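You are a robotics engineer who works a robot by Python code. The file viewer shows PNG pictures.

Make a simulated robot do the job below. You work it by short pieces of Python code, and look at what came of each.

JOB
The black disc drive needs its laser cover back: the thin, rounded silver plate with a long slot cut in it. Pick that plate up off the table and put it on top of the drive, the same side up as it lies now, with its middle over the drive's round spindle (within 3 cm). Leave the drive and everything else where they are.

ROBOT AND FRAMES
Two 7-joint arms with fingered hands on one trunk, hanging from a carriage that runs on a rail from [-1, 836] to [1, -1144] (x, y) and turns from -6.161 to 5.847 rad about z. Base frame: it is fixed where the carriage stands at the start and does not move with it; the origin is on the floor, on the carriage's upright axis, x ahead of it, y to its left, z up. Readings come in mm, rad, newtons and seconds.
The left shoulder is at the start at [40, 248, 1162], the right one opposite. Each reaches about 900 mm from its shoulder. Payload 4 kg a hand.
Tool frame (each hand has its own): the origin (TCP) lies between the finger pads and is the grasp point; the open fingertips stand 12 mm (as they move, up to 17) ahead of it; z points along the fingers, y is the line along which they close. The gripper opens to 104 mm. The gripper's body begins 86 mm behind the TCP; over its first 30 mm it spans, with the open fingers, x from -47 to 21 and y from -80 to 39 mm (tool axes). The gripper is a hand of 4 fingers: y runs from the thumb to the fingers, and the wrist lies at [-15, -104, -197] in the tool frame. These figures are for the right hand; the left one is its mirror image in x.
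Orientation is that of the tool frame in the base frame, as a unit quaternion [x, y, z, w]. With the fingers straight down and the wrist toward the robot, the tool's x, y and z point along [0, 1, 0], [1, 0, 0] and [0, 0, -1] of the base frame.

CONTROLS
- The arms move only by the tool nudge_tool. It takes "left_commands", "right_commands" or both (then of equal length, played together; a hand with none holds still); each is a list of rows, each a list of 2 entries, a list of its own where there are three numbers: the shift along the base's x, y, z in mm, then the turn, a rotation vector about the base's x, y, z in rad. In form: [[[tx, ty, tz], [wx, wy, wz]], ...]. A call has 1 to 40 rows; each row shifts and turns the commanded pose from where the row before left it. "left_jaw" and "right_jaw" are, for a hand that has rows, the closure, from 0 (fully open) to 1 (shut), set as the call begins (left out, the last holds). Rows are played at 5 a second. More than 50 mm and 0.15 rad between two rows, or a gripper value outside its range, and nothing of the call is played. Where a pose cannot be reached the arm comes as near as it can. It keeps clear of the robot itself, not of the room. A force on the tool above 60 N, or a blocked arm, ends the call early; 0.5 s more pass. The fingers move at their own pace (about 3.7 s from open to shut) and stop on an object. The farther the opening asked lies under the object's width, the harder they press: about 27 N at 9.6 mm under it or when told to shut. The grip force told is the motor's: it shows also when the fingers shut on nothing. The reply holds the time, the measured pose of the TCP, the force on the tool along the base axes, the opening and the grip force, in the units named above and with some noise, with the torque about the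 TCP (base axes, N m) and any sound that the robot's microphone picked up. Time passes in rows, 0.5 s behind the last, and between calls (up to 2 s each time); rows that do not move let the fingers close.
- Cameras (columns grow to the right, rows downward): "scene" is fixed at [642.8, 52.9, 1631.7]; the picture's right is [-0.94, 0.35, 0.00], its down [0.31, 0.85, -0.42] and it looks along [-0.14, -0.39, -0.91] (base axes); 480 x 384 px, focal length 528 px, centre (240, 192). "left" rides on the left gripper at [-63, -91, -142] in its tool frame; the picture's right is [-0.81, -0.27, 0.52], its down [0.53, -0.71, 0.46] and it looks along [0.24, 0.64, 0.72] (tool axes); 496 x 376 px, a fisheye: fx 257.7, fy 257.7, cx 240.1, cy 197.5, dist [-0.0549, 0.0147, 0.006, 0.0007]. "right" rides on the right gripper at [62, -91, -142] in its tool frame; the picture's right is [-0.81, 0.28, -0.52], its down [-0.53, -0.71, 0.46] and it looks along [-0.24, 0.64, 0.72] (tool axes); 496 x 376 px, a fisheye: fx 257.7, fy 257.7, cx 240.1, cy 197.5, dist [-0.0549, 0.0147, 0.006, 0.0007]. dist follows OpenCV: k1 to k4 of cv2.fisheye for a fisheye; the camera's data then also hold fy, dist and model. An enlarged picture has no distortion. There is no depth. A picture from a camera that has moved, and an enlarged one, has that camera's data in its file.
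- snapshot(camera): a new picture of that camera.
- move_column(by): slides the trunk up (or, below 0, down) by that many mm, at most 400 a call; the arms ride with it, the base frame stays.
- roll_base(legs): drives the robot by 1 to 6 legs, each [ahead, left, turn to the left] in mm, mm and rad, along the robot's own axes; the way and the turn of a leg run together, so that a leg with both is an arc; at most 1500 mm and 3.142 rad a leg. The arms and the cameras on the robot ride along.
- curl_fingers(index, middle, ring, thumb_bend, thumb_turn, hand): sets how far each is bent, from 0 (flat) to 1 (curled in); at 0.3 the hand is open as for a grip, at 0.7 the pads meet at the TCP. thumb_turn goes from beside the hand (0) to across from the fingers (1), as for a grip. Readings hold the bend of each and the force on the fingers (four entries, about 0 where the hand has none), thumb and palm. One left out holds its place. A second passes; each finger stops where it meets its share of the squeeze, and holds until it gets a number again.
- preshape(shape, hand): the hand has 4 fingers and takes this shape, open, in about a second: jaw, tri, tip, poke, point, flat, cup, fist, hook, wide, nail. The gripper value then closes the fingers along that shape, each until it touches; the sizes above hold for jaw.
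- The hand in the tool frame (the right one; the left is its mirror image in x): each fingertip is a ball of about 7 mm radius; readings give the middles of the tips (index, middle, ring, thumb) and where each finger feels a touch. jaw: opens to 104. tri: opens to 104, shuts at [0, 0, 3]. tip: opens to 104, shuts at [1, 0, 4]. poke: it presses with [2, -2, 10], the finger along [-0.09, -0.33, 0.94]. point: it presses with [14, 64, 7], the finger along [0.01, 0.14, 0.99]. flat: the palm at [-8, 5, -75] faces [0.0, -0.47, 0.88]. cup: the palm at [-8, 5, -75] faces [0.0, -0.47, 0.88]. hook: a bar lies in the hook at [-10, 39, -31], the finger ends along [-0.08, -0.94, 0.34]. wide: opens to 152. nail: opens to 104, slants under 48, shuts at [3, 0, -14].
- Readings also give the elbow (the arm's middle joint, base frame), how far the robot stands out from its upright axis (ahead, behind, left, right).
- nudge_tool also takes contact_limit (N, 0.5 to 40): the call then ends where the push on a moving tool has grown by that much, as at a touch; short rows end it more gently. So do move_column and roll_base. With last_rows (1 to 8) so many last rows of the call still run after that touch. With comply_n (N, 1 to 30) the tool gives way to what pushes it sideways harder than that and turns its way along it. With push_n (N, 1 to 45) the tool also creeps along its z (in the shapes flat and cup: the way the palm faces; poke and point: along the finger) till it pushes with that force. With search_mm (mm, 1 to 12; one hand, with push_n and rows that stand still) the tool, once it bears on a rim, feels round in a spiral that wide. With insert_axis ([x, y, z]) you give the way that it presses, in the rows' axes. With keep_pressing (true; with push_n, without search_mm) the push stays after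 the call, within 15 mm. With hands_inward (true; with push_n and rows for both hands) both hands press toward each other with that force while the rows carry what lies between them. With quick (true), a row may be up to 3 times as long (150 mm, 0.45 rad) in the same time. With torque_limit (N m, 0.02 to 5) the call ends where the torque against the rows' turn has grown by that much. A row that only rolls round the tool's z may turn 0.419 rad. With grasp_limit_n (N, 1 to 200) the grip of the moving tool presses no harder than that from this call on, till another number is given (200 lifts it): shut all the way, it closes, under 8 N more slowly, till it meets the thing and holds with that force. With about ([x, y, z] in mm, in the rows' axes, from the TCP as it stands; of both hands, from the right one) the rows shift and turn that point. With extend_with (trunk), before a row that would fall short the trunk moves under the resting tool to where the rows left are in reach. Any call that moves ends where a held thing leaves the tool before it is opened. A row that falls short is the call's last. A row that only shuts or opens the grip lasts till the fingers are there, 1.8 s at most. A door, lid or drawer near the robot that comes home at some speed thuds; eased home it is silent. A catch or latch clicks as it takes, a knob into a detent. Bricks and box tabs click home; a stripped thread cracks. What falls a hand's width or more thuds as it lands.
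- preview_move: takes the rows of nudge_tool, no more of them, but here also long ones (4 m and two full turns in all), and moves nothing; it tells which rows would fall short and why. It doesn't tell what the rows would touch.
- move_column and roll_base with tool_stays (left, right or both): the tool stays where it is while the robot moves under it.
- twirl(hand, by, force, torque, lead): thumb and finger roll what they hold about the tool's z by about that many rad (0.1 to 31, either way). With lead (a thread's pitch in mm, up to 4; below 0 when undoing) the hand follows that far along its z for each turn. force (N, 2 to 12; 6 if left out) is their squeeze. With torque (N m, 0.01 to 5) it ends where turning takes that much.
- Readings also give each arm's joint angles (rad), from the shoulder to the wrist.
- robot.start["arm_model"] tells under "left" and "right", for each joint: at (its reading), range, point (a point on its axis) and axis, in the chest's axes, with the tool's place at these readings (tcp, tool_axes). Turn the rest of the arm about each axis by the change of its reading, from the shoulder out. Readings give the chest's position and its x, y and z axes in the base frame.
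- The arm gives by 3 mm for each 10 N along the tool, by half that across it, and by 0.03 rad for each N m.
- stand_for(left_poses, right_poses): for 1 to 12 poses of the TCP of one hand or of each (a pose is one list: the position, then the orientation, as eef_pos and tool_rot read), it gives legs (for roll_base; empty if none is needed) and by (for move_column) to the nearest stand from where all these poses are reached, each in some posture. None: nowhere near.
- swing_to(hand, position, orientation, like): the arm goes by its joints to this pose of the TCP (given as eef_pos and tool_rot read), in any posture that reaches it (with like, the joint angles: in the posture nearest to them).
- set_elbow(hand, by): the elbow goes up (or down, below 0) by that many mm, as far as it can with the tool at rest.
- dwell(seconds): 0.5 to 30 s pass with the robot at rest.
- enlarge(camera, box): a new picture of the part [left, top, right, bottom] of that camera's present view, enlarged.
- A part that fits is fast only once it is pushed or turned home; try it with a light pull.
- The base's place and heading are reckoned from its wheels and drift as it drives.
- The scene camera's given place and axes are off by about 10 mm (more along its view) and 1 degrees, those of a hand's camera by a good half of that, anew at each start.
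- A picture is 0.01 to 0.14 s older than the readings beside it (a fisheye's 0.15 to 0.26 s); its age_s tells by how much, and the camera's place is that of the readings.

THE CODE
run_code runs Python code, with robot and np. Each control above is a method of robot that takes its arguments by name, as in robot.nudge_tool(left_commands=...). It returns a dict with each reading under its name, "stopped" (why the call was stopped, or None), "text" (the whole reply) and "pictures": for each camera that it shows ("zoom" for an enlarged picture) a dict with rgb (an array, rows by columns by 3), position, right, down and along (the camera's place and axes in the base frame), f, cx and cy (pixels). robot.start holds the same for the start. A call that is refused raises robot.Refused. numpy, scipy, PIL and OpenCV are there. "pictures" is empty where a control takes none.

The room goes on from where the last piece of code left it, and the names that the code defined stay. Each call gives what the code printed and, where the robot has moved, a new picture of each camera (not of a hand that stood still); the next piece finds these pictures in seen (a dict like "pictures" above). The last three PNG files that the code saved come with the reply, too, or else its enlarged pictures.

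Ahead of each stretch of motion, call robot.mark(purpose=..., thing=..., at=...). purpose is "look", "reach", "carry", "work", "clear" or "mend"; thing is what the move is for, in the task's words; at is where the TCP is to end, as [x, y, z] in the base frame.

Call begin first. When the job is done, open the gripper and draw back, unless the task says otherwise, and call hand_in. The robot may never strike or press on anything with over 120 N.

Request:
begin()

```text
The code runs in /workdir/runs/start0.
t: 0.0
left_eef_pos: [534.0, 44.0, 1007.7]
left_tool_rot: [0.707, 0.707, 0.0, 0.0]
left_wrist_force: [-0.5, 0.1, -0.2]
left_moment: [-0.04, 0.0, 0.02]
left_width: 103.7
left_grip_force: 0.0
left_shape: jaw
left_bend: [0.3, 0.3, 0.3, 0.3, 0.97]
left_finger forces: [0.1, 0.0, 0.0, 0.0, 0.0, 0.0]
left_fingertips: [[-6.2, 58.8, 2.9], [11.3, 59.0, 3.3], [28.6, 59.8, -0.4], [0.2, -59.1, 1.9]]
left_joint angles: [0.702, -0.058, -0.497, 1.932, -0.026, -2.007, 0.489]
left_elbow: [266.4, 215.0, 931.4]
right_eef_pos: [484.5, -438.3, 1007.1]
right_tool_rot: [0.707, 0.707, 0.0, 0.0]
right_wrist_force: [-0.2, 0.0, 0.0]
right_moment: [-0.03, -0.02, 0.0]
right_width: 103.8
right_grip_force: 0.0
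right_shape: jaw
right_bend: [0.3, 0.3, 0.3, 0.3, 0.97]
right_finger forces: [0.1, 0.0, 0.1, 0.0, 0.0, 0.1]
right_fingertips: [[6.2, 58.3, 3.1], [-11.2, 59.4, 4.6], [-29.0, 59.2, 0.1], [0.3, -58.7, 2.2]]
right_joint angles: [0.054, 1.211, 0.272, 2.066, 1.14, -1.421, 0.374]
right_elbow: [73.0, -557.1, 1055.0]
trunk travel left (down, up): [-284.0, 479.0]
robot x, y, heading: [0.5, -0.9, 0.002]
stands out: [610.0, 94.0, 310.0, 631.0]
chest position: [0.5, 0.2, 1161.9]
chest axes: [[1.0, 0.0, 0.0], [0.0, 1.0, 0.0], [0.0, 0.0, 1.0]]
at 0 s; pictures: scene, right, left
```

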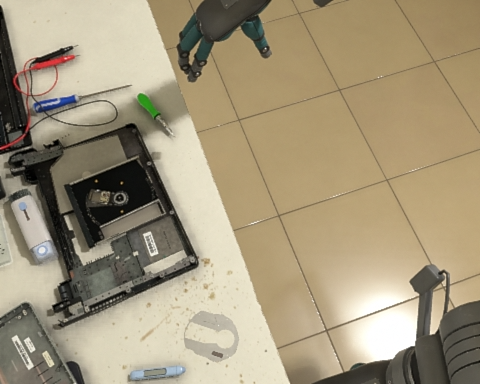

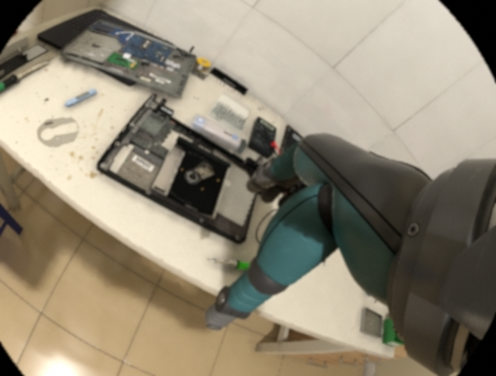

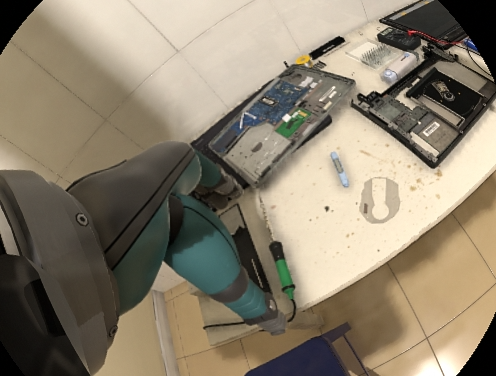

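```python
from PIL import Image
import json
for k,v in robot.start['pictures'].items():
    print(k,{a:(b if a!='rgb' else b.shape) for a,b in v.items()})
print(robot.start.keys())
print(robot.start['arm_model'])
z1=robot.enlarge(camera='scene',box=[170,295,260,367])['pictures']['zoom']
z2=robot.enlarge(camera='scene',box=[55,145,180,255])['pictures']['zoom']
z3=robot.enlarge(camera='left',box=[340,165,420,235])['pictures']['zoom']
for z in (z1,z2,z3): print({a:(b if a!='rgb' else b.shape) for a,b in z.items()})
```

```text
scene {'position': array([ 642.8,   52.9, 1631.7]), 'right': array([-0.9385,  0.3453,  0.    ]), 'down': array([ 0.3138,  0.8529, -0.4172]), 'along': array([-0.1441, -0.3915, -0.9088]), 'f': 527.5, 'cx': 240.0, 'cy': 192.0, 'age_s': 0.073, 'rgb': (384, 480, 3)}
right {'position': array([ 394.2, -377. , 1150.9]), 'right': array([ 0.2756, -0.811 ,  0.5162]), 'down': array([-0.7131, -0.5326, -0.4559]), 'along': array([ 0.6446, -0.2424, -0.7251]), 'f': 257.7, 'cx': 240.1, 'cy': 197.5, 'fy': 257.7, 'dist': array([-0.0549,  0.0147,  0.006 ,  0.0007]), 'model': 'fisheye', 'age_s': 0.228, 'rgb': (376, 496, 3)}
left {'position': array([ 442.6,  -19.4, 1150. ]), 'right': array([-0.2728, -0.811 , -0.5175]), 'down': array([-0.7147,  0.5309, -0.4554]), 'along': array([ 0.644 ,  0.2457, -0.7245]), 'f': 257.7, 'cx': 240.1, 'cy': 197.5, 'fy': 257.7, 'dist': array([-0.0549,  0.0147,  0.006 ,  0.0007]), 'model': 'fisheye', 'age_s': 0.215, 'rgb': (376, 496, 3)}
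dict_keys(['stopped', 'text', 't', 'left_eef_pos', 'left_tool_rot', 'left_wrist_force', 'left_moment', 'left_width', 'left_grip_force', 'left_shape', 'left_bend', 'left_finger forces', 'left_fingertips', 'left_joint angles', 'left_elbow', 'right_eef_pos', 'right_tool_rot', 'right_wrist_force', 'right_moment', 'right_width', 'right_grip_force', 'right_shape', 'right_bend', 'right_finger forces', 'right_fingertips', 'right_joint angles', 'right_elbow', 'trunk travel left (down, up)', 'robot x, y, heading', 'stands out', 'chest position', 'chest axes', 'pictures', 'arm_model'])
{'left': {'at': [0.70092, -0.05707, -0.49777, 1.93173, -0.02653, -2.00765, 0.48904], 'range': [[-1.15192, 2.96706], [-0.40143, 2.56563], [-2.56563, 2.56563], [0.03491, 2.51327], [-2.86234, 2.86234], [-2.00713, 2.00713], [-3.00197, 3.00197]], 'point': [[40.0, 176.5, 0.0], [40.0, 248.3, 0.0], [102.7, 242.7, -74.3], [269.0, 215.1, -229.5], [337.9, 160.4, -152.9], [429.8, 58.6, 42.9], [462.9, 58.7, -1.1]], 'axis': [[0.0, -1.0, 0.0], [0.7642, 0.0, 0.6449], [-0.6439, 0.057, 0.763], [-0.3971, -0.8773, -0.2696], [-0.3844, 0.4258, -0.8191], [-0.375, -0.8828, -0.2829], [-0.6017, -0.0004, 0.7988]], 'slides': [False, False, False, False, False, False, False], 'tcp': [534.2, 43.7, -154.4], 'tool_axes': [[-0.0003, 1.0, 0.0003], [1.0, 0.0003, -0.0002], [-0.0002, 0.0003, -1.0]]}, 'right': {'at': [0.05445, 1.21126, 0.27157, 2.0663, 1.1397, -1.42017, 0.37402], 'range': [[-1.15192, 2.96706], [-0.40143, 2.56563], [-2.56563, 2.56563], [0.03491, 2.51327], [-2.86234, 2.86234], [-2.00713, 2.00713], [-3.00197, 3.00197]], 'point': [[40.0, -176.5, 0.0], [40.0, -248.3, 0.0], [41.8, -339.4, -34.2], [75.4, -554.9, -104.7], [182.6, -540.9, -60.9], [379.8, -454.3, 42.7], [412.9, -454.3, -1.2]], 'axis': [[0.0, -1.0, 0.0], [-0.9985,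 0.0, -0.0544], [0.0192, -0.9361, -0.3513], [-0.3169, -0.3389, 0.8858], [0.8251, 0.3621, 0.4337], [0.2925, -0.9305, 0.2204], [0.6017, 0.0, -0.7987]], 'slides': [False, False, False, False, False, False, False], 'tcp': [484.2, -439.4, -154.5], 'tool_axes': [[-0.0008, 1.0, -0.0006], [1.0, 0.0008, -0.0001], [-0.0001, -0.0006, -1.0]]}}
{'position': array([ 642.8,   52.9, 1631.7]), 'right': array([-0.9385,  0.3453,  0.    ]), 'down': array([ 0.3138,  0.8529, -0.4172]), 'along': array([-0.1441, -0.3915, -0.9088]), 'f': 2813.4, 'cx': 373.3, 'cy': -549.3, 'age_s': 0.073, 'rgb': (384, 480, 3)}
{'position': array([ 642.8,   52.9, 1631.7]), 'right': array([-0.9385,  0.3453,  0.    ]), 'down': array([ 0.3138,  0.8529, -0.4172]), 'along': array([-0.1441, -0.3915, -0.9088]), 'f': 1841.5, 'cx': 667.6, 'cy': 164.1, 'age_s': 0.073, 'rgb': (384, 480, 3)}
{'position': array([ 442.6,  -19.4, 1150. ]), 'right': array([-0.2728, -0.811 , -0.5175]), 'down': array([-0.7147,  0.5309, -0.4554]), 'along': array([ 0.644 ,  0.2457, -0.7245]), 'f': 1064.7, 'cx': -438.6, 'cy': 234.8, 'age_s': 0.215, 'rgb': (496, 496, 3)}
at 0 s; pictures: 002_zoom.png, 003_zoom.png, 004_zoom.png
```

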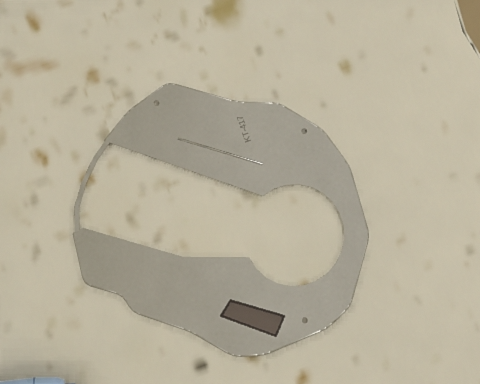

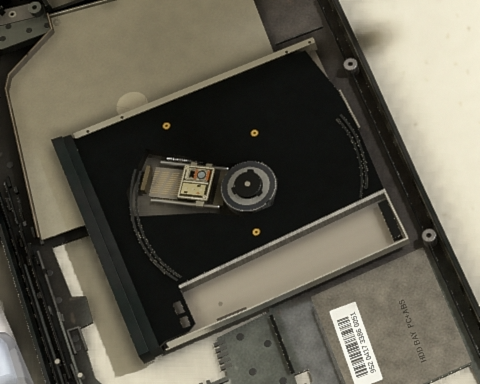

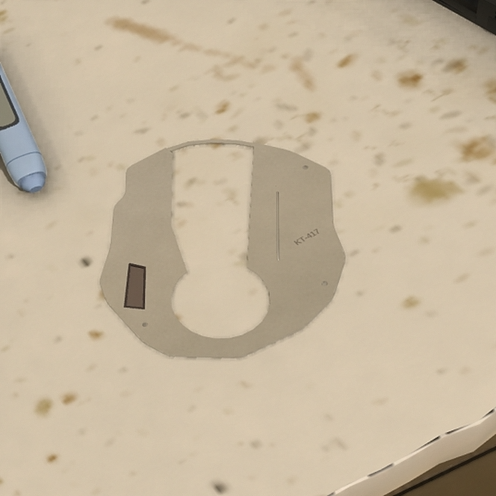

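```python
z4=robot.enlarge(camera='right',box=[25,100,95,165])['pictures']['zoom']
z5=robot.enlarge(camera='right',box=[150,130,245,225])['pictures']['zoom']
z6=robot.enlarge(camera='left',box=[405,50,495,140])['pictures']['zoom']
for z in (z4,z5,z6): print({a:(b if a!='rgb' else b.shape) for a,b in z.items()})
```

```text
{'position': array([ 394.2, -377. , 1150.9]), 'right': array([ 0.2756, -0.811 ,  0.5162]), 'down': array([-0.7131, -0.5326, -0.4559]), 'along': array([ 0.6446, -0.2424, -0.7251]), 'f': 803.5, 'cx': 1017.3, 'cy': 536.8, 'age_s': 0.228, 'rgb': (496, 496, 3)}
{'position': array([ 394.2, -377. , 1150.9]), 'right': array([ 0.2756, -0.811 ,  0.5162]), 'down': array([-0.7131, -0.5326, -0.4559]), 'along': array([ 0.6446, -0.2424, -0.7251]), 'f': 1247.3, 'cx': 471.1, 'cy': 354.3, 'age_s': 0.228, 'rgb': (496, 496, 3)}
{'position': array([ 442.6,  -19.4, 1150. ]), 'right': array([-0.2728, -0.811 , -0.5175]), 'down': array([-0.7147,  0.5309, -0.4554]), 'along': array([ 0.644 ,  0.2457, -0.7245]), 'f': 265.1, 'cx': -72.6, 'cy': 568.2, 'age_s': 0.215, 'rgb': (496, 496, 3)}
at 0 s; pictures: 005_zoom.png, 006_zoom.png, 007_zoom.png
```

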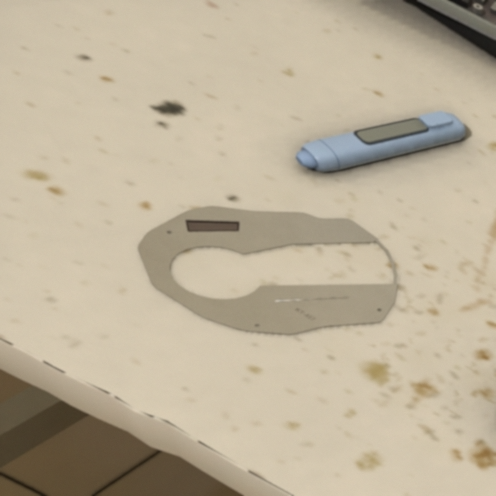

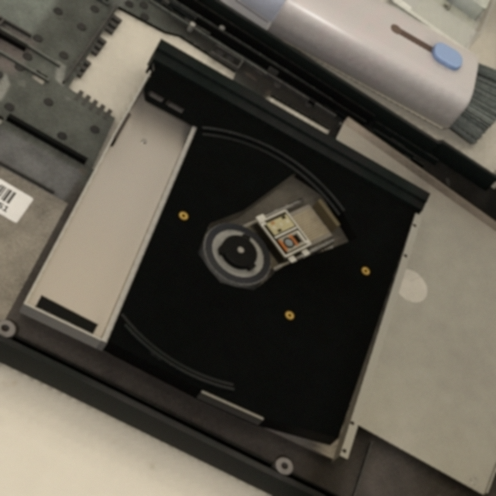

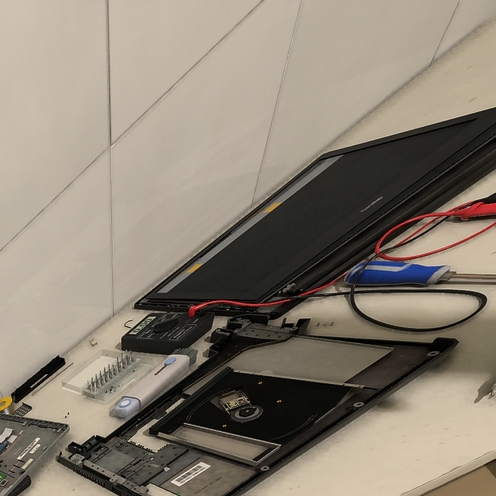

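```python
import cv2
from scipy.spatial.transform import Rotation as R
def ray(c,u,v):
    if c.get('model')=='fisheye':
        K=np.array([[c['f'],0,c['cx']],[0,c['fy'],c['cy']],[0,0,1]])
        x,y=cv2.fisheye.undistortPoints(np.array([[[u,v]]],float),K,np.array(c['dist']))[0,0]
    else:
        x=(u-c['cx'])/c['f'];y=(v-c['cy'])/c['f']
    d=x*c['right']+y*c['down']+c['along']
    return np.array(c['position']),d/np.linalg.norm(d)
def tri(obs):
    A=np.zeros((3,3));b=np.zeros(3);rs=[]
    for c,u,v in obs:
        p,d=ray(c,u,v);M=np.eye(3)-np.outer(d,d);A+=M;b+=M@p;rs.append((p,M))
    x=np.linalg.solve(A,b)
    return x.round(1),[round(float(np.linalg.norm(M@(x-p))),1) for p,M in rs]
def onz(c,u,v,z):
    p,d=ray(c,u,v);return p+d*(z-p[2])/d[2]
def proj(c,P):
    d=np.array(P)-c['position'];x=d@c['right'];y=d@c['down'];z=d@c['along']
    if c.get('model')=='fisheye':
        r=np.hypot(x,y);t=np.arctan2(r,z);k=c['dist'];td=t*(1+k[0]*t**2+k[1]*t**4+k[2]*t**6+k[3]*t**8)
        return np.array([c['cx']+c['f']*td*x/r,c['cy']+c['fy']*td*y/r])
    return np.array([c['cx']+c['f']*x/z,c['cy']+c['f']*y/z])
H={'h1':[(z1,156.5,103),(z3,305,167),(z4,379.5,309.5)],
'h2':[(z1,304.5,131),(z3,324.5,283.5),(z4,257,325)],
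'h3':[(z1,305,320),(z3,145,325),(z4,169.5,232)],
'spot':[(z1,200.5,365.5),(z3,86,262),(z4,232.5,198)],
'spindle':[(z2,247,184),(z6,250,412),(z5,240.5,250)],
'p1':[(z2,166.5,126),(z6,259,383),(z5,365.5,271)],
'p2':[(z2,254.5,133),(z6,279.5,403.5),(z5,289.5,315)],
'p3':[(z2,256.5,232),(z6,223,423.5),(z5,183.5,216)]}
for k,o in H.items():
    print(k,tri(o),tri(o[:2]),tri(o[1:]),tri(o[::2]))
```

```text
h1 (array([ 643.1, -151. ,  739.7]), [8.3, 9.0, 6.7]) (array([ 641.9, -152.4,  730.1]), [7.7, 7.7]) (array([ 639.1, -156.2,  747.5]), [5.9, 5.9]) (array([ 647.9, -146.8,  736.8]), [5.5, 5.5])
h2 (array([ 602. , -126.9,  740.2]), [8.6, 9.6, 6.4]) (array([ 600.6, -128.5,  728.7]), [8.2, 8.2]) (array([ 598.1, -132.8,  748.8]), [5.7, 5.7]) (array([ 606.8, -121.9,  736.2]), [5.1, 5.1])
h3 (array([620.7, -72.6, 739.3]), [8.2, 10.5, 6.8]) (array([621.1, -74.9, 719.1]), [7.8, 7.8]) (array([615.4, -79.6, 749.7]), [6.4, 6.4]) (array([625.6, -67.2, 737.4]), [4.6, 4.6])
spot (array([655.1, -70.8, 738.1]), [7.9, 10.4, 6.9]) (array([656.3, -73. , 718.4]), [7.4, 7.4]) (array([648.9, -77.7, 748.4]), [6.6, 6.6]) (array([659.9, -65.8, 737.3]), [4.6, 4.6])
spindle (array([ 712.8, -396.7,  759. ]), [8.0, 6.5, 7.8]) (array([ 709.9, -394.1,  757.3]), [6.1, 6.1]) (array([ 711. , -399.8,  762.6]), [5.8, 5.8]) (array([ 716.7, -395.4,  757.7]), [7.0, 7.0])
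p1 (array([ 746.1, -445.5,  754.9]), [7.4, 3.0, 7.1]) (array([ 742.3, -439.1,  758. ]), [4.0, 4.0]) (array([ 748.2, -450.3,  754.6]), [3.7, 3.7]) (array([ 748. , -445.1,  754.1]), [7.0, 7.0])
p2 (array([ 702.7, -426.2,  753.6]), [7.4, 5.2, 8.0]) (array([ 699.5, -422.3,  753.3]), [4.9, 4.9]) (array([ 702.9, -429.9,  755.1]), [5.5, 5.5]) (array([ 705.7, -425.3,  753.4]), [7.2, 7.2])
p3 (array([ 717.1, -370.4,  756.2]), [8.4, 3.7, 6.3]) (array([ 712.6, -362.7,  762.9]), [5.0, 5.0]) (array([ 718. , -374.9,  757.4]), [2.7, 2.7]) (array([ 719.7, -369.7,  752.5]), [7.1, 7.1])
at 0 s; pictures: none, as the robot has not moved
```

```python
def projN(c,P):
    d=np.asarray(P,float)-c['position'];x=d@c['right'];y=d@c['down'];z=d@c['along']
    if c.get('model')=='fisheye':
        r=np.hypot(x,y)+1e-9;t=np.arctan2(r,z);k=c['dist'];td=t*(1+k[0]*t**2+k[1]*t**4+k[2]*t**6+k[3]*t**8)
        return np.stack([c['cx']+c['f']*td*x/r,c['cy']+c['fy']*td*y/r],-1)
    return np.stack([c['cx']+c['f']*x/z,c['cy']+c['f']*y/z],-1)
def ortho(c,ctr,z,half=70,s=6,ang=0,grid=True):
    # picture right = direction ang, up = ang+90deg
    n=int(2*half*s);g=(np.arange(n)-n/2)/s
    A,B=np.meshgrid(g,-g)
    e1=np.array([np.cos(ang),np.sin(ang)]);e2=np.array([-np.sin(ang),np.cos(ang)])
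    P=np.dstack([ctr[0]+A*e1[0]+B*e2[0],ctr[1]+A*e1[1]+B*e2[1],np.full_like(A,z)])
    uv=projN(c,P).astype(np.float32)
    im=cv2.remap(c['rgb'],uv[...,0],uv[...,1],cv2.INTER_CUBIC)
    if grid:
        ov=im.copy()
        for k in range(-int(half//10)*10,int(half)+1,10):
            p=int(n/2+k*s);col=(255,0,0) if k==0 else (0,120,255)
            cv2.line(ov,(p,0),(p,n),col,1);cv2.line(ov,(0,p),(n,p),col,1)
        im=cv2.addWeighted(im,.7,ov,.3,0)
    return im
o1=ortho(z1,(629,-104),738,60,7,np.radians(-33))
Image.fromarray(o1).save('o1.png')
o2=ortho(z2,(713,-392),755,90,5,np.radians(-28))
Image.fromarray((255*(o2/255.)**0.6).astype(np.uint8)).save('o2.png')
zs=robot.enlarge(camera='scene',box=[165,0,285,96])['pictures']['zoom']
im=cv2.resize(zs['rgb'],None,fx=2,fy=2,interpolation=cv2.INTER_CUBIC)
s0=robot.start
Rr=R.from_quat(s0['right_tool_rot'])
for t in s0['right_fingertips']:
    P=np.array(s0['right_eef_pos'])+Rr.apply(t);uv=proj(zs,P)*2
    cv2.circle(im,tuple(int(x) for x in uv),int(7*zs['f']*2/((P-zs['position'])@zs['along'])),(255,0,0),1)
Image.fromarray(im).save('o3.png')
```

```text
at 0 s; pictures: o1.png, o2.png, o3.png
```

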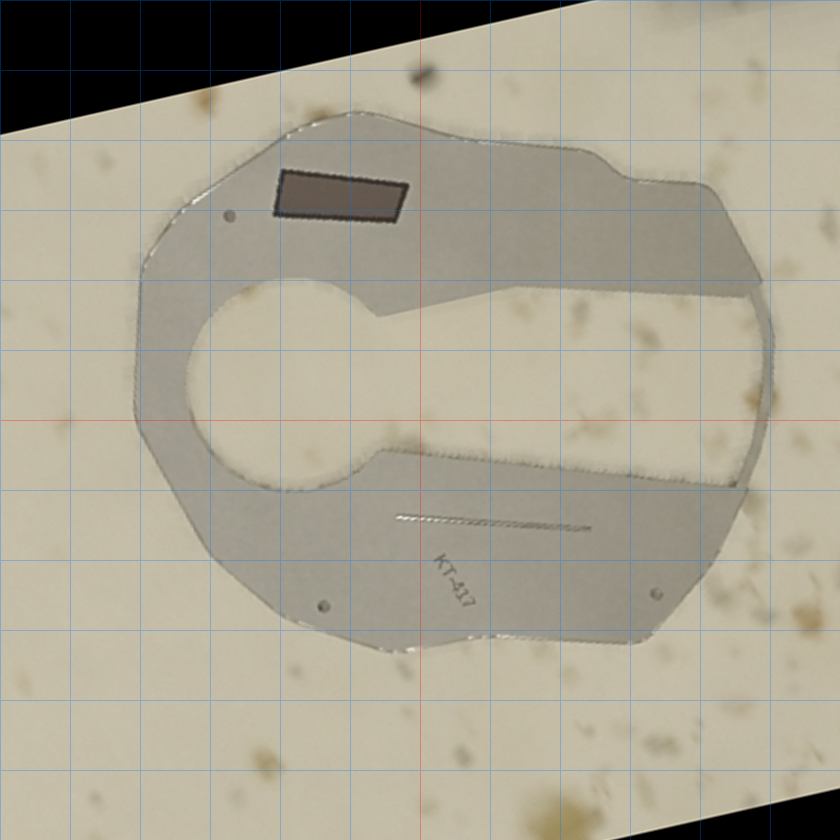

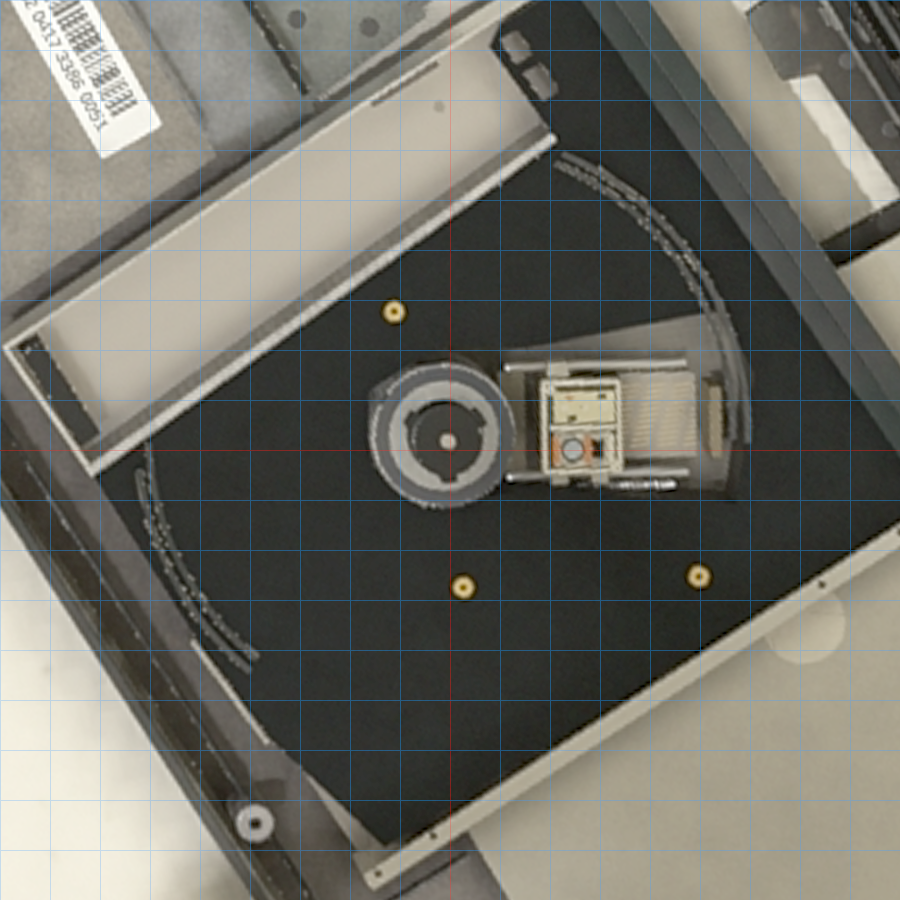

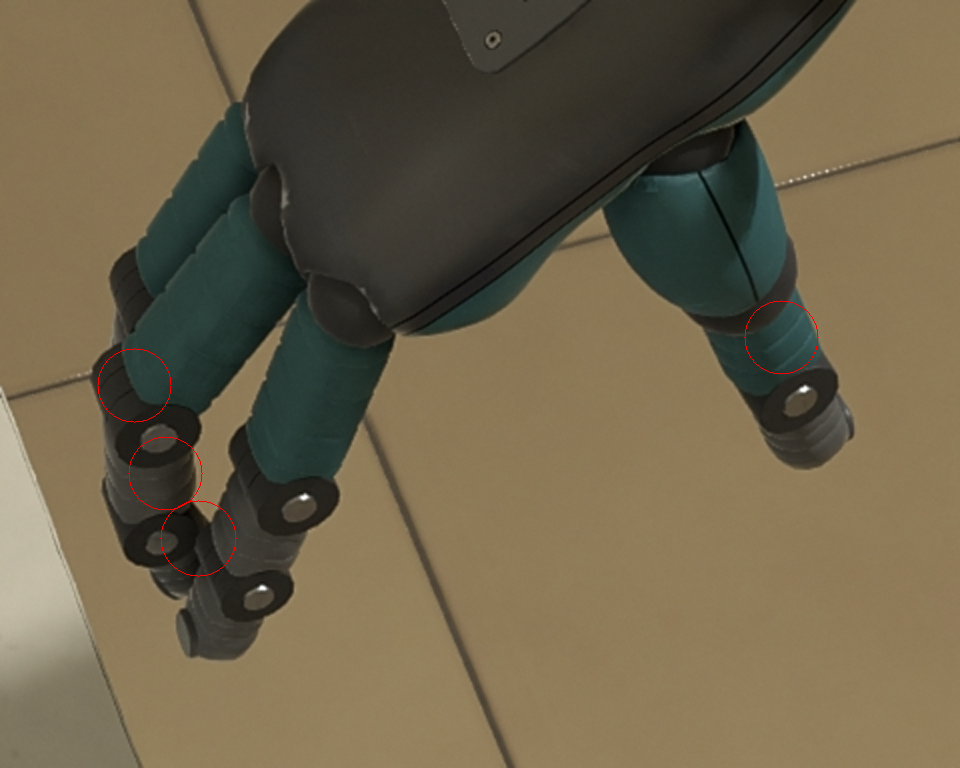

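```python
from scipy.optimize import least_squares
for c,n in ((z1,'scene'),(z2,'scene'),(zs,'scene'),(z3,'left'),(z6,'left'),(z4,'right'),(z5,'right')): c['name']=n
def corr(c,p):
    M=np.array([c['right'],c['down'],c['along']]).T
    U,_,Vt=np.linalg.svd(M);M=U@Vt
    M2=M@R.from_rotvec(p[3:6]).as_matrix()
    d=dict(c);d['position']=c['position']+M@p[:3];d['right'],d['down'],d['along']=M2.T
    return d
Rr=R.from_quat(s0['right_tool_rot'])
KN=[(zs,221/2,625/2,np.array(s0['right_eef_pos'])+Rr.apply(s0['right_fingertips'][0]),3),
    (zs,806/2,433/2,np.array(s0['right_eef_pos'])+Rr.apply(s0['right_fingertips'][3]),3)]
names=['scene','left','right']
SIG={'scene':[7,7,12]+[np.radians(.7)]*3,'left':[4,4,6]+[np.radians(.45)]*3,'right':[4,4,6]+[np.radians(.45)]*3}
def BA(H,KN,planes,zfix={},verbose=True):
    keys=list(H);X0=np.concatenate([np.zeros(18)]+[tri(H[k])[0] for k in keys])
    def res(X):
        C={n:X[6*i:6*i+6] for i,n in enumerate(names)};P={k:X[18+3*i:21+3*i] for i,k in enumerate(keys)}
        r=[C[n]/SIG[n] for n in names]
        cc={}
        for k in keys:
            for c,u,v in H[k]:
                if id(c) not in cc: cc[id(c)]=corr(c,C[c['name']])
                r.append((proj(cc[id(c)],P[k])-[u,v])/c.get('sig',1.2))
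        for c,u,v,Q,s in KN: r.append((proj(corr(c,C[c['name']]),Q)-[u,v])/s)
        for pl in planes:
            zz=np.array([P[k][2] for k in pl]);r.append((zz-zz.mean())/.4)
        for k,(z,s) in zfix.items(): r.append(np.array([(P[k][2]-z)/s]))
        return np.concatenate(r)
    s=least_squares(res,X0,x_scale='jac');X=s.x
    sd=np.sqrt(np.diag(np.linalg.inv(s.jac.T@s.jac)))
    C={n:X[6*i:6*i+6] for i,n in enumerate(names)};P={k:X[18+3*i:21+3*i] for i,k in enumerate(keys)}
    if verbose:
        print('cost',s.cost,len(s.fun),'max',np.abs(s.fun).max())
        for n in names: print(n,C[n][:3].round(1),np.degrees(C[n][3:]).round(2))
        for i,k in enumerate(keys): print(k,P[k].round(1),sd[18+3*i:21+3*i].round(1))
    return C,P
planes=[['h1','h2','h3','spot'],['p1','p2','p3']]
C,P=BA(H,KN,planes)
def ang(a,b): d=P[b]-P[a];return np.degrees(np.arctan2(d[1],d[0])).round(1),np.linalg.norm(d).round(1)
print(ang('h2','h1'),ang('h2','h3'),ang('p2','p1'),ang('p2','p3'))
r=robot.preview_move(right_commands=[[[135,300,-190],[0,0,np.radians(55)]],[[0,0,-80],[0,0,0]],[[0,0,70],[0,0,0]],[[90,-290,0],[0,0,.09]],[[0,0,-55],[0,0,0]]])
print(r['text'])
```

```text
cost 13.091117778636447 77 max 2.057904797174312
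scene [ 0.5 -6.9  3.9] [ 0.76 -0.19 -0.73]
left [-3.1 -2.6 -4.6] [0.52 0.08 0.29]
right [ 0.1  4.6 -4.1] [-0.17  0.05 -0.5 ]
h1 [ 637.2 -159.1  746.3] [2.7 2.6 6.8]
h2 [ 596.3 -135.3  746.4] [2.5 2.6 6.8]
h3 [614.3 -81.4 746.3] [2.7 2.8 6.8]
spot [648.1 -79.5 746.1] [3.  2.9 6.8]
spindle [ 709.3 -403.6  764.5] [2.9 3.7 6.7]
p1 [ 742.2 -453.1  759.3] [3.3 4.3 6.9]
p2 [ 699.3 -433.6  759.3] [2.8 4.  6.8]
p3 [ 712.3 -378.1  759.4] [3.  3.5 6.8]
(np.float64(-30.1), np.float64(47.3)) (np.float64(71.5), np.float64(56.9)) (np.float64(-24.4), np.float64(47.1)) (np.float64(76.8), np.float64(57.0))
right hand would fall short: row 4, 5 (row 4: the arm is stretched; short by 43.0 mm and 0.017 rad; no clear posture reaches the last pose from here; with extend_with the robot looks for a place from which the rows are in reach)
right fingertips at the last pose, as now bent (base frame): [[733.0, -376.0, 750.0], [748.0, -384.0, 749.0], [763.0, -392.0, 753.0], [680.0, -481.0, 751.0]]
at 0 s; pictures: scene
```

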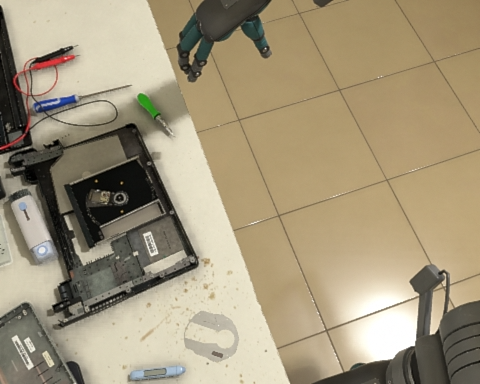

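```python
def Q(deg): return (R.from_rotvec([0,0,np.radians(deg)])*R.from_quat([0.70711,0.70711,0,0])).as_quat()
poses=[[612,-138,755,*Q(57)],[612,-138,830,*Q(57)],[716,-435,830,*Q(62)],[716,-435,765,*Q(62)]]
r=robot.stand_for(right_poses=[[float(x) for x in p] for p in poses]);print(r['text'])
am=s0['arm_model']['right']
def fk(q):
    T=np.eye(4);pts=[]
    for i in range(7):
        a=np.array(am['axis'][i]);p=np.array(am['point'][i]);pts.append((T@np.r_[p,1])[:3])
        M=np.eye(4);M[:3,:3]=R.from_rotvec(a*(q[i]-am['at'][i])).as_matrix();M[:3,3]=p-M[:3,:3]@p;T=T@M
    return (T@np.r_[am['tcp'],1])[:3],T[:3,:3]@np.array(am['tool_axes']).T,pts
for e in (0.04,0.3,0.5,0.7,1.0,1.3):
    q=np.array(am['at']);q[3]=e;p=fk(q)[2];print(e,np.linalg.norm(p[5]-p[1]))
lo,hi=np.array(am['range']).T
def ik(pos,quat,by,head,dz,q0=None):
    q0=np.array(am['at']) if q0 is None else q0
    Rb=R.from_rotvec([0,0,head]);pc=Rb.inv().apply(np.array(pos)-[0,by,1162+dz]);Rc=(Rb.inv()*R.from_quat(quat)).as_matrix()
    def f(q):
        p,M,_=fk(q);return np.r_[(p-pc),300*R.from_matrix(M@Rc.T).as_rotvec(),.5*(q-q0)]
    s=least_squares(f,q0,bounds=(lo,hi));p=fk(s.x)[2]
    return s.x.round(2),round(np.linalg.norm(s.fun[:6]),1),round(np.linalg.norm(p[5]-p[1])),(Rb.apply(p[3])+[0,by,1162+dz]).round()
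for by,head,dz in ((0,.3,-100),(0,.4,0),(0,.5,0),(-50,.5,0),(0,.5,-80)):
    print(by,head,dz)
    for p in (poses[0],poses[3]): print('   ',ik(p[:3],p[3:],by,head,dz))
```

```text
legs: [[0.2, -224.1, 0.0], [0.0, 0.0, 0.524]]
by: -100.0
0.04 677.0694086688044
0.3 677.5798775203709
0.5 670.1977823707756
0.7 656.130955138277
1.0 622.8239355493768
1.3 575.5621393560867
0 0.3 -100
    (array([ 0.35,  0.82, -0.23,  1.8 ,  1.13, -1.28, -0.35]), np.float64(0.0), 469, array([ 281., -417.,  859.]))
    (array([ 0.81,  0.87, -0.03,  0.72,  1.22, -1.57, -1.35]), np.float64(0.0), 655, array([ 350., -411.,  941.]))
0 0.4 0
    (array([ 0.06,  0.87, -0.15,  1.74,  1.12, -1.03, -0.43]), np.float64(0.0), 483, array([ 269., -422.,  951.]))
    (array([ 0.6 ,  0.9 ,  0.1 ,  0.59,  1.27, -1.43, -1.51]), np.float64(0.0), 665, array([ 360., -395., 1014.]))
0 0.5 0
    (array([-0.19,  0.96,  0.04,  1.82,  1.18, -0.95, -0.39]), np.float64(0.0), 465, array([ 278., -434.,  974.]))
    (array([ 0.3 ,  0.99,  0.28,  0.71,  1.4 , -1.42, -1.48]), np.float64(0.0), 655, array([ 356., -403., 1007.]))
-50 0.5 0
    (array([-0.03,  0.92, -0.12,  1.82,  1.07, -0.97, -0.27]), np.float64(0.0), 464, array([ 298., -461.,  961.]))
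    (array([ 0.18,  0.95,  0.29,  0.94,  1.42, -1.37, -1.32]), np.float64(0.0), 631, array([ 337., -455.,  989.]))
0 0.5 -80
    (array([-0.18,  1.01,  0.18,  1.93,  1.23, -1.11, -0.31]), np.float64(0.0), 435, array([ 287., -443.,  912.]))
    (array([ 0.21,  1.08,  0.36,  0.9 ,  1.45, -1.51, -1.32]), np.float64(0.0), 635, array([ 345., -426.,  947.]))
at 0 s; pictures: scene
```

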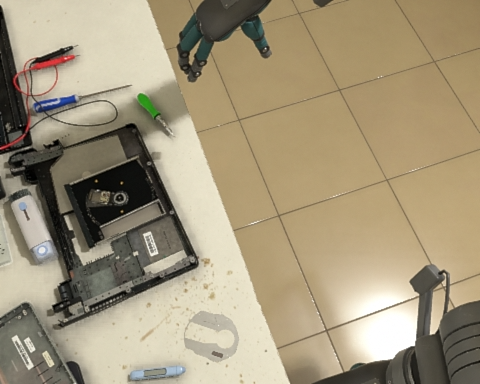

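```python
L=s0['pictures']['left'];Rc0=s0['pictures']['right']
Image.fromarray(cv2.resize(L['rgb'],None,fx=2,fy=2,interpolation=cv2.INTER_CUBIC)).save('a.png')
za=robot.enlarge(camera='left',box=[230,270,400,376])['pictures']['zoom']
zb=robot.enlarge(camera='right',box=[0,170,80,260])['pictures']['zoom']
Image.fromarray(za['rgb']).save('b.png');Image.fromarray(zb['rgb']).save('c.png')
print(tri([(L,348,324),(Rc0,20,231)]))
for uv in ((348,324),(320,337),(245,372),(376,372),(300,375)):
    print(uv,[onz(L,*uv,z).round() for z in (0,450,750)])
for uv in ((160,295),(172,372)): print(uv,onz(L,*uv,0).round())
```

```text
(array([520.3, 109.6,  74.8]), [3.9, 3.9])
(348, 324) [array([522., 119.,   0.]), array([491.,  65., 450.]), array([470.,  29., 750.])]
(320, 337) [array([524., 255.,   0.]), array([492., 148., 450.]), array([471.,  76., 750.])]
(245, 372) [array([489., 669.,   0.]), array([471., 400., 450.]), array([459., 220., 750.])]
(376, 372) [array([257.,  91.,   0.]), array([329.,  48., 450.]), array([378.,  19., 750.])]
(300, 375) [array([387., 405.,   0.]), array([409., 239., 450.]), array([423., 128., 750.])]
(160, 295) [1127. 1145.    0.]
(172, 372) [ 590. 1170.    0.]
at 0 s; pictures: a.png, b.png, c.png
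```

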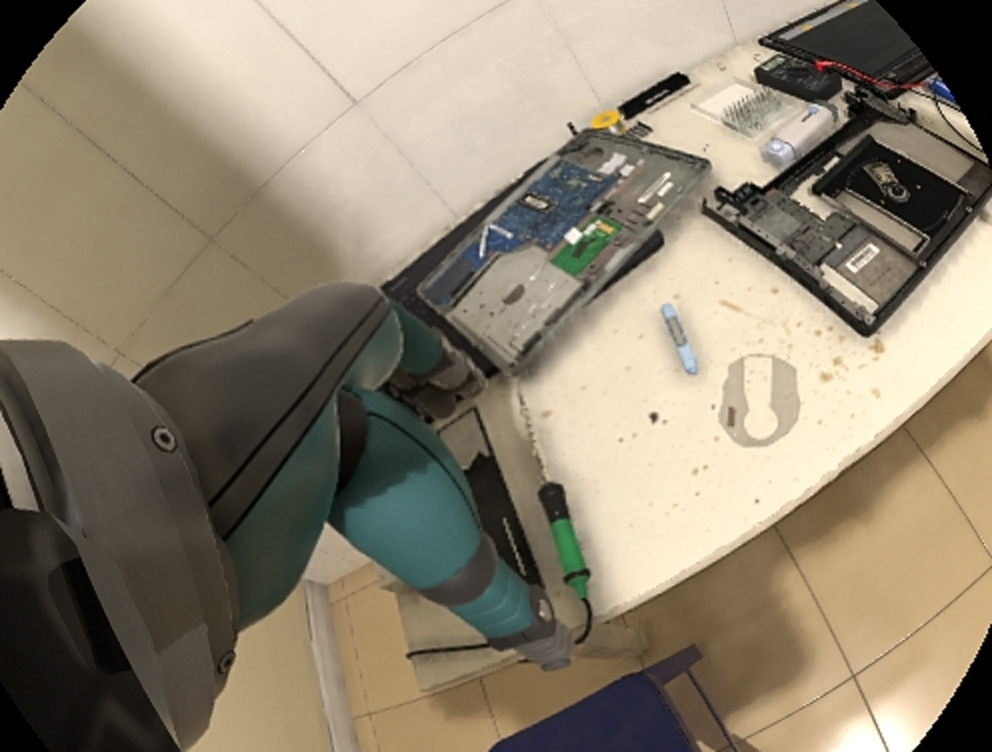

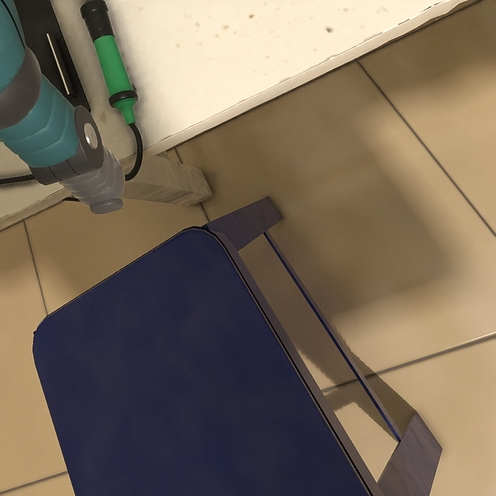

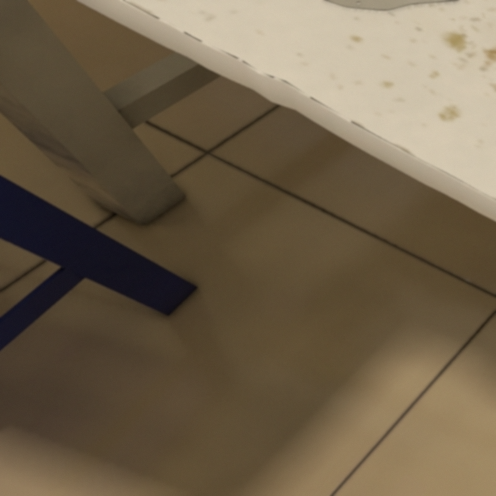

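```python
robot.mark(purpose='reach',thing='laser cover (silver plate)',at=[612,-138,760])
r=robot.roll_base(legs=[[0,0,0.52]]);print(r['text'])
rA=r
cA=robot.snapshot(camera='right')['pictures']['right']
def zoomat(cam,c,Pt,half):
    u,v=proj(c,Pt);H_,W_=c['rgb'].shape[:2]
    u=min(max(u,half),W_-half);v=min(max(v,half),H_-half)
    z=robot.enlarge(camera=cam,box=[int(u-half),int(v-half),int(u+half),int(v+half)])['pictures']['zoom'];z['name']=cam;return z
print(proj(cA,[620,-115,746]),proj(cA,P['spindle']))
```

```text
t: 2.0
left_eef_pos: [442.1, 303.1, 1009.3]
left_tool_rot: [0.501, 0.865, -0.001, 0.0]
left_wrist_force: [-0.9, 0.0, -0.9]
left_moment: [0.03, -0.02, 0.01]
left_width: 103.7
left_grip_force: 0.0
left_shape: jaw
left_bend: [0.3, 0.3, 0.3, 0.3, 0.97]
left_finger forces: [0.0, 0.0, 0.0, 0.0, 0.0, 0.0]
left_fingertips: [[-6.2, 58.8, 2.9], [11.3, 59.0, 3.3], [28.6, 59.8, -0.4], [0.2, -59.1, 1.9]]
left_joint angles: [0.7, -0.058, -0.497, 1.932, -0.026, -2.007, 0.489]
left_elbow: [129.1, 319.5, 931.8]
right_eef_pos: [639.3, -140.3, 1008.0]
right_tool_rot: [0.501, 0.865, 0.0, 0.0]
right_wrist_force: [1.0, 0.2, -0.4]
right_moment: [0.02, -0.01, -0.02]
right_width: 103.8
right_grip_force: 0.1
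right_shape: jaw
right_bend: [0.3, 0.3, 0.3, 0.3, 0.97]
right_finger forces: [0.0, 0.0, 0.1, 0.0, 0.1, 0.0]
right_fingertips: [[6.2, 58.3, 3.1], [-11.2, 59.4, 4.6], [-29.0, 59.2, 0.1], [0.3, -58.7, 2.2]]
right_joint angles: [0.054, 1.211, 0.271, 2.066, 1.14, -1.421, 0.374]
right_elbow: [344.0, -444.8, 1059.0]
trunk travel left (down, up): [-284.0, 479.0]
robot x, y, heading: [0.5, 0.2, 0.524]
stands out: [610.0, 94.0, 310.0, 631.0]
chest position: [0.5, -0.1, 1161.9]
chest axes: [[0.8677, 0.4971, -0.0001], [-0.4971, 0.8677, -0.0002], [0.0, 0.0002, 1.0]]
[137.72806415 286.36148796] [278.63627792 379.90305311]
at 2 s; pictures: scene, right, left
```

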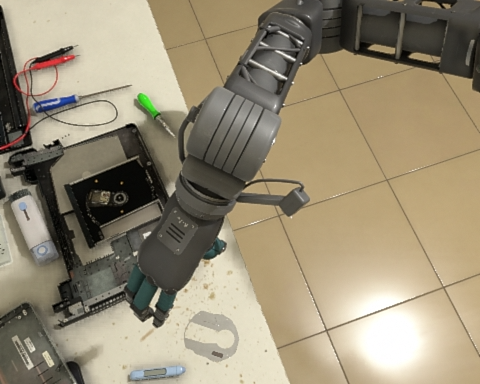

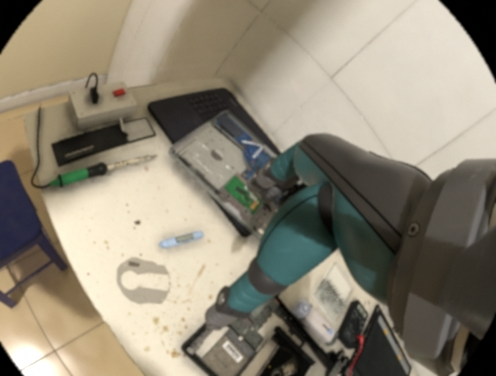

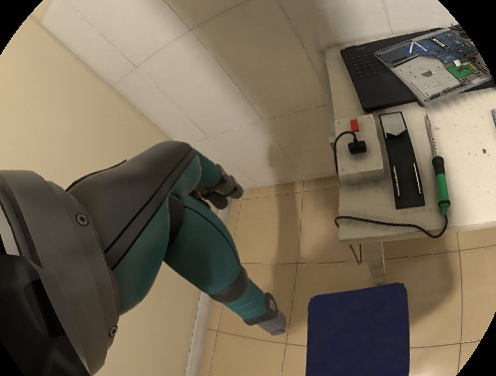

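```python
zA=robot.enlarge(camera='right',box=[102,240,186,324])['pictures']['zoom'];zA['name']='right'
print({a:(b if a!='rgb' else b.shape) for a,b in zA.items()})
def up(c,name,k=2): Image.fromarray(cv2.resize(c['rgb'],None,fx=k,fy=k,interpolation=cv2.INTER_CUBIC)).save(name)
up(zA,'a.png')
zD=robot.enlarge(camera='scene',box=[72,168,152,232])['pictures']['zoom'];zD['name']='scene';up(zD,'b.png')
zs2=robot.enlarge(camera='scene',box=[115,232,235,328])['pictures']['zoom'];zs2['name']='scene'
im=cv2.resize(zs2['rgb'],None,fx=2,fy=2,interpolation=cv2.INTER_CUBIC)
for t in rA['right_fingertips']:
    Pt=np.array(rA['right_eef_pos'])+R.from_quat(rA['right_tool_rot']).apply(t);uv=proj(corr(zs2,C['scene']),Pt)*2
    cv2.circle(im,tuple(int(x) for x in uv),int(7*zs2['f']*2/((Pt-zs['position'])@zs['along'])),(255,0,0),1)
Image.fromarray(im).save('c.png')
```

```text
{'position': array([ 528. , -130.8, 1150.2]), 'right': array([ 0.642 , -0.565 ,  0.5183]), 'down': array([-0.3528, -0.8179, -0.4545]), 'along': array([ 0.6807,  0.1089, -0.7244]), 'f': 1068.3, 'cx': 726.6, 'cy': -175.6, 'age_s': 0.223, 'rgb': (496, 496, 3), 'name': 'right'}
at 2 s; pictures: a.png, b.png, c.png
```

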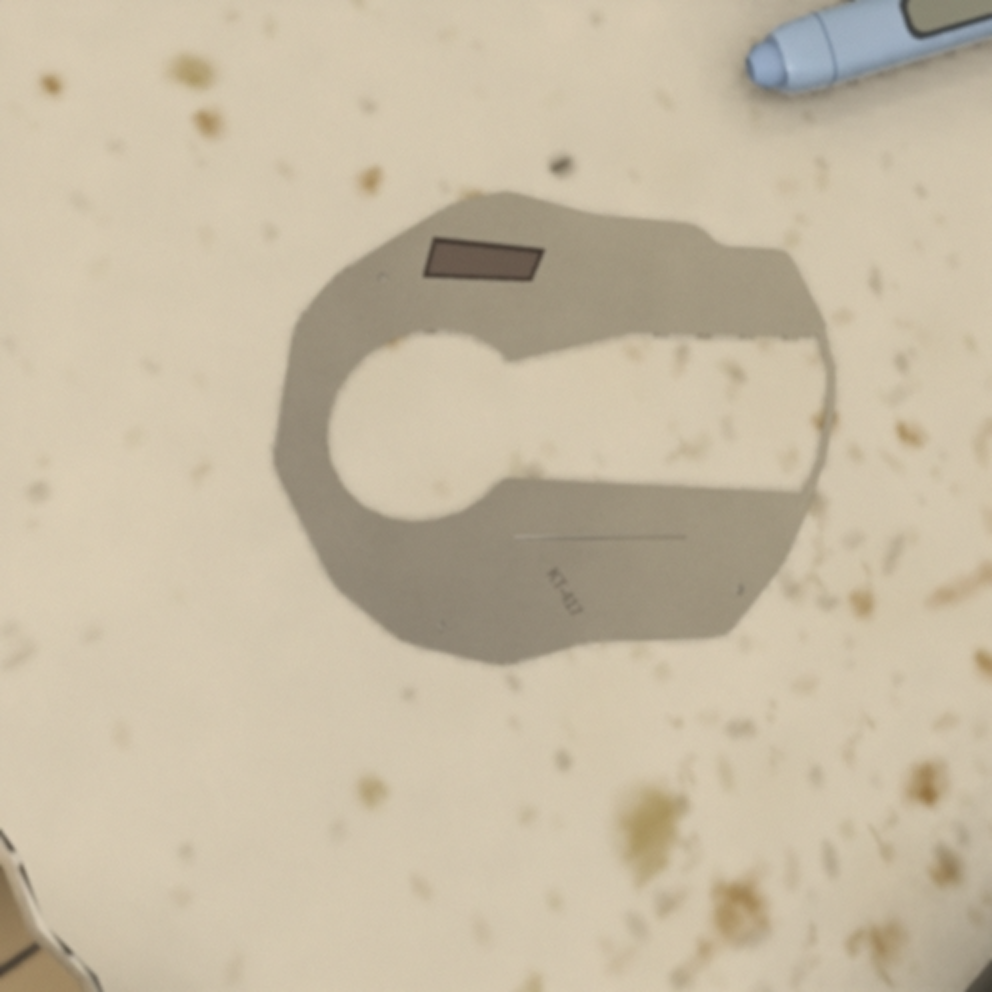

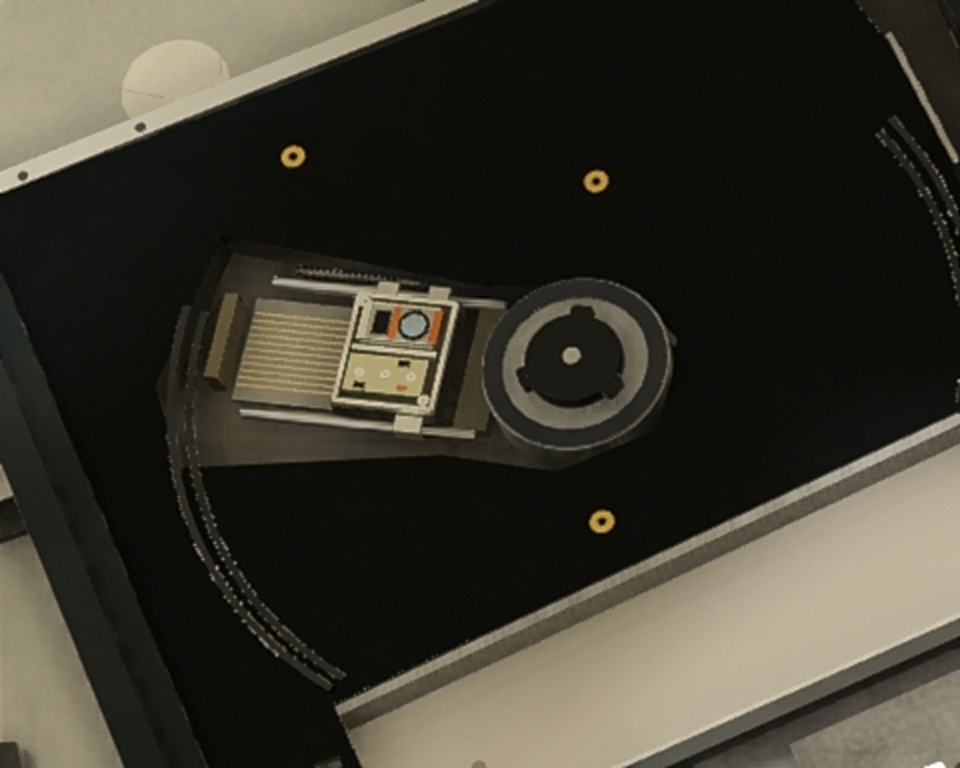

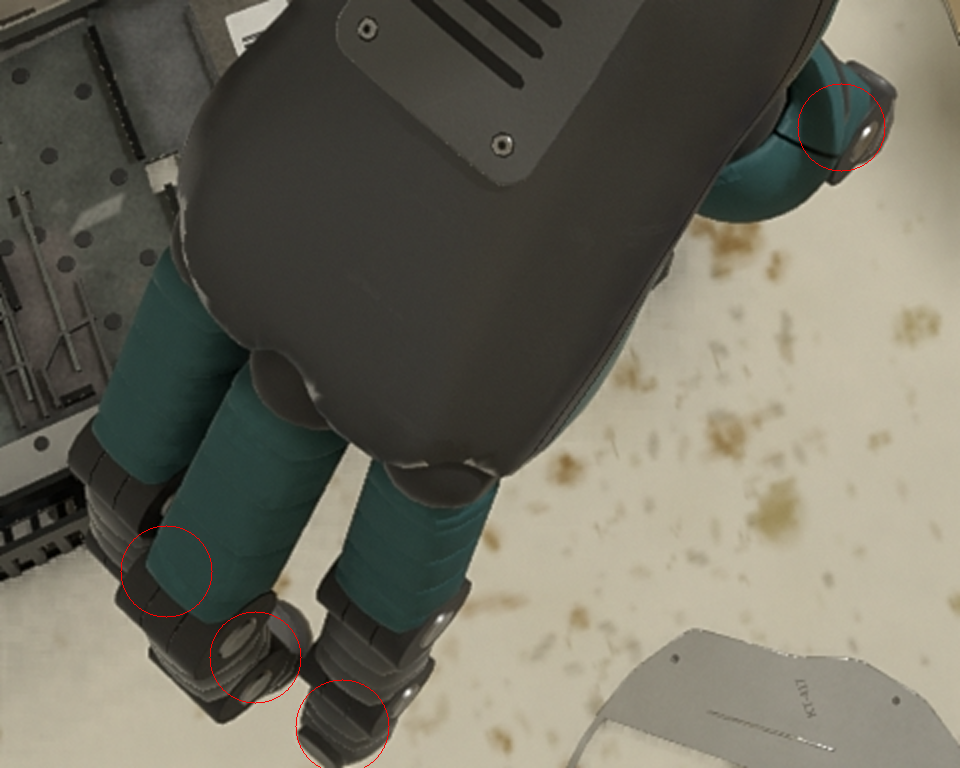

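```python
H['h1'].append((zA,741/2,590/2));H['h2'].append((zA,442/2,626/2));H['h3'].append((zA,382/2,277/2));H['spot'].append((zA,561/2,165/2))
H['la']=[(z1,230,299),(z3,131,264),(z4,238.5,231),(zA,531/2,281/2)]
H['la']=[(z1,230,299),(z3,145.5,265),(z4,238.5,231),(zA,531/2,281/2)]
H['lb']=[(z1,220,316),(z3,130,263),(z4,239.5,222),(zA,545/2,249/2)]
H['lc']=[(z1,277,337),(z3,124,307),(z4,185.5,220),(zA,434/2,237/2)]
H['ld']=[(z1,285.5,315.5),(z3,144.5,309),(z4,188,231.5),(zA,423/2,276/2)]
H['s2']=[(z1,303,377),(z3,95,335),(z4,145.5,205),(zA,371/2,180/2)]
H['s3']=[(z1,33,22),(z3,410,79),(z4,484,455),(zA,926/2,783/2)]
planes[0]+=['la','lb','lc','ld','s2','s3']
KN.append((zs2,855/2,103/2,np.array(rA['right_eef_pos'])+R.from_quat(rA['right_tool_rot']).apply(rA['right_fingertips'][3]),4))
C,P=BA(H,KN,planes)
print(ang('h2','h1'),ang('h2','h3'),ang('p2','p1'),ang('p2','p3'))
# outline from the top view o1 (pixels)
out=np.array([(135,412),(142,270),(182,210),(287,133),(357,112),(385,116),(462,139),(590,151),(625,178),(705,184),(718,195),(761,281),(774,340),(770,420),(747,490),(719,553),(651,637),(632,643),(483,636),(392,652),(287,620),(210,555)])
th=np.radians(np.linspace(39,322,40));hole=np.r_[np.c_[294+107*np.cos(th),385-107*np.sin(th)],[(735,486),(757,420),(763,345),(748,297),(518,287)]]
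m=np.zeros((840,840),np.uint8);cv2.fillPoly(m,[out.astype(np.int32)],1);yy,xx=np.nonzero(m);print('filled',(xx.mean()-420)/7,(420-yy.mean())/7)
cv2.fillPoly(m,[hole.astype(np.int32)],0);yy,xx=np.nonzero(m);print('com',(xx.mean()-420)/7,(420-yy.mean())/7,m.sum()/49)
UV=lambda px:(np.array(px,float)-420)/7*[1,-1]
def plate3(uv,z):
    a=np.radians(-33);p=np.array([629+uv[0]*np.cos(a)-uv[1]*np.sin(a),-104+uv[0]*np.sin(a)+uv[1]*np.cos(a),738])
    return onz(corr(z1,C['scene']),*proj(z1,p),z)
zt=P['h1'][2]
for uv in ((5,-5.4),(5,-31.7),(2,5),(-18,5),(45,5)): print(uv,plate3(uv,zt).round(1))
```

```text
cost 3287.3436716866777 141 max 58.25467291056977
scene [-39.3   0.2 -40.2] [0.64 2.5  1.13]
left [-27.3  22.1  -5.7] [ 2.07  0.62 -0.82]
right [-46.    8.  -14.6] [ 2.39  5.44 -2.17]
h1 [ 650.1 -150.   721.7] [2.1 1.9 2.9]
h2 [ 606.9 -124.7  720.3] [2.  1.8 3. ]
h3 [627.3 -67.8 718.6] [2.1 1.8 3. ]
spot [663.5 -65.9 719.1] [2.2 1.9 3. ]
spindle [ 711.2 -391.6  781.8] [2.  2.6 2.7]
p1 [ 743.8 -440.6  779.9] [2.1 2.8 2.7]
p2 [ 700.  -420.6  779.1] [2.  2.6 2.6]
p3 [ 713.6 -366.1  778.2] [2.  2.5 2.6]
la [648.  -82.1 719.7] [2.1 1.8 3. ]
lb [652.8 -78.3 719.5] [2.2 1.8 3. ]
lc [637.8 -66.  718.8] [2.1 1.8 3. ]
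ld [632.9 -71.3 718.9] [2.1 1.8 3. ]
s2 [634.1 -51.3 718. ] [2.1 1.8 3. ]
s3 [ 667.2 -203.7  709.1] [2.2 2.1 2.9]
(np.float64(-30.4), np.float64(50.0)) (np.float64(70.2), np.float64(60.5)) (np.float64(-24.6), np.float64(48.1)) (np.float64(76.0), np.float64(56.2))
filled 5.0403582787044865 5.075269682611796
com 3.27091288340761 4.929326153540534 3580.938775510204
(5, -5.4) [ 634.3 -117.3  721.7]
(5, -31.7) [ 618.3 -140.2  721.7]
(2, 5) [ 638.  -106.4  721.7]
(-18, 5) [620.7 -94.3 721.7]
(45, 5) [ 675.3 -132.3  721.7]
at 2 s; pictures: none, as the robot has not moved
```

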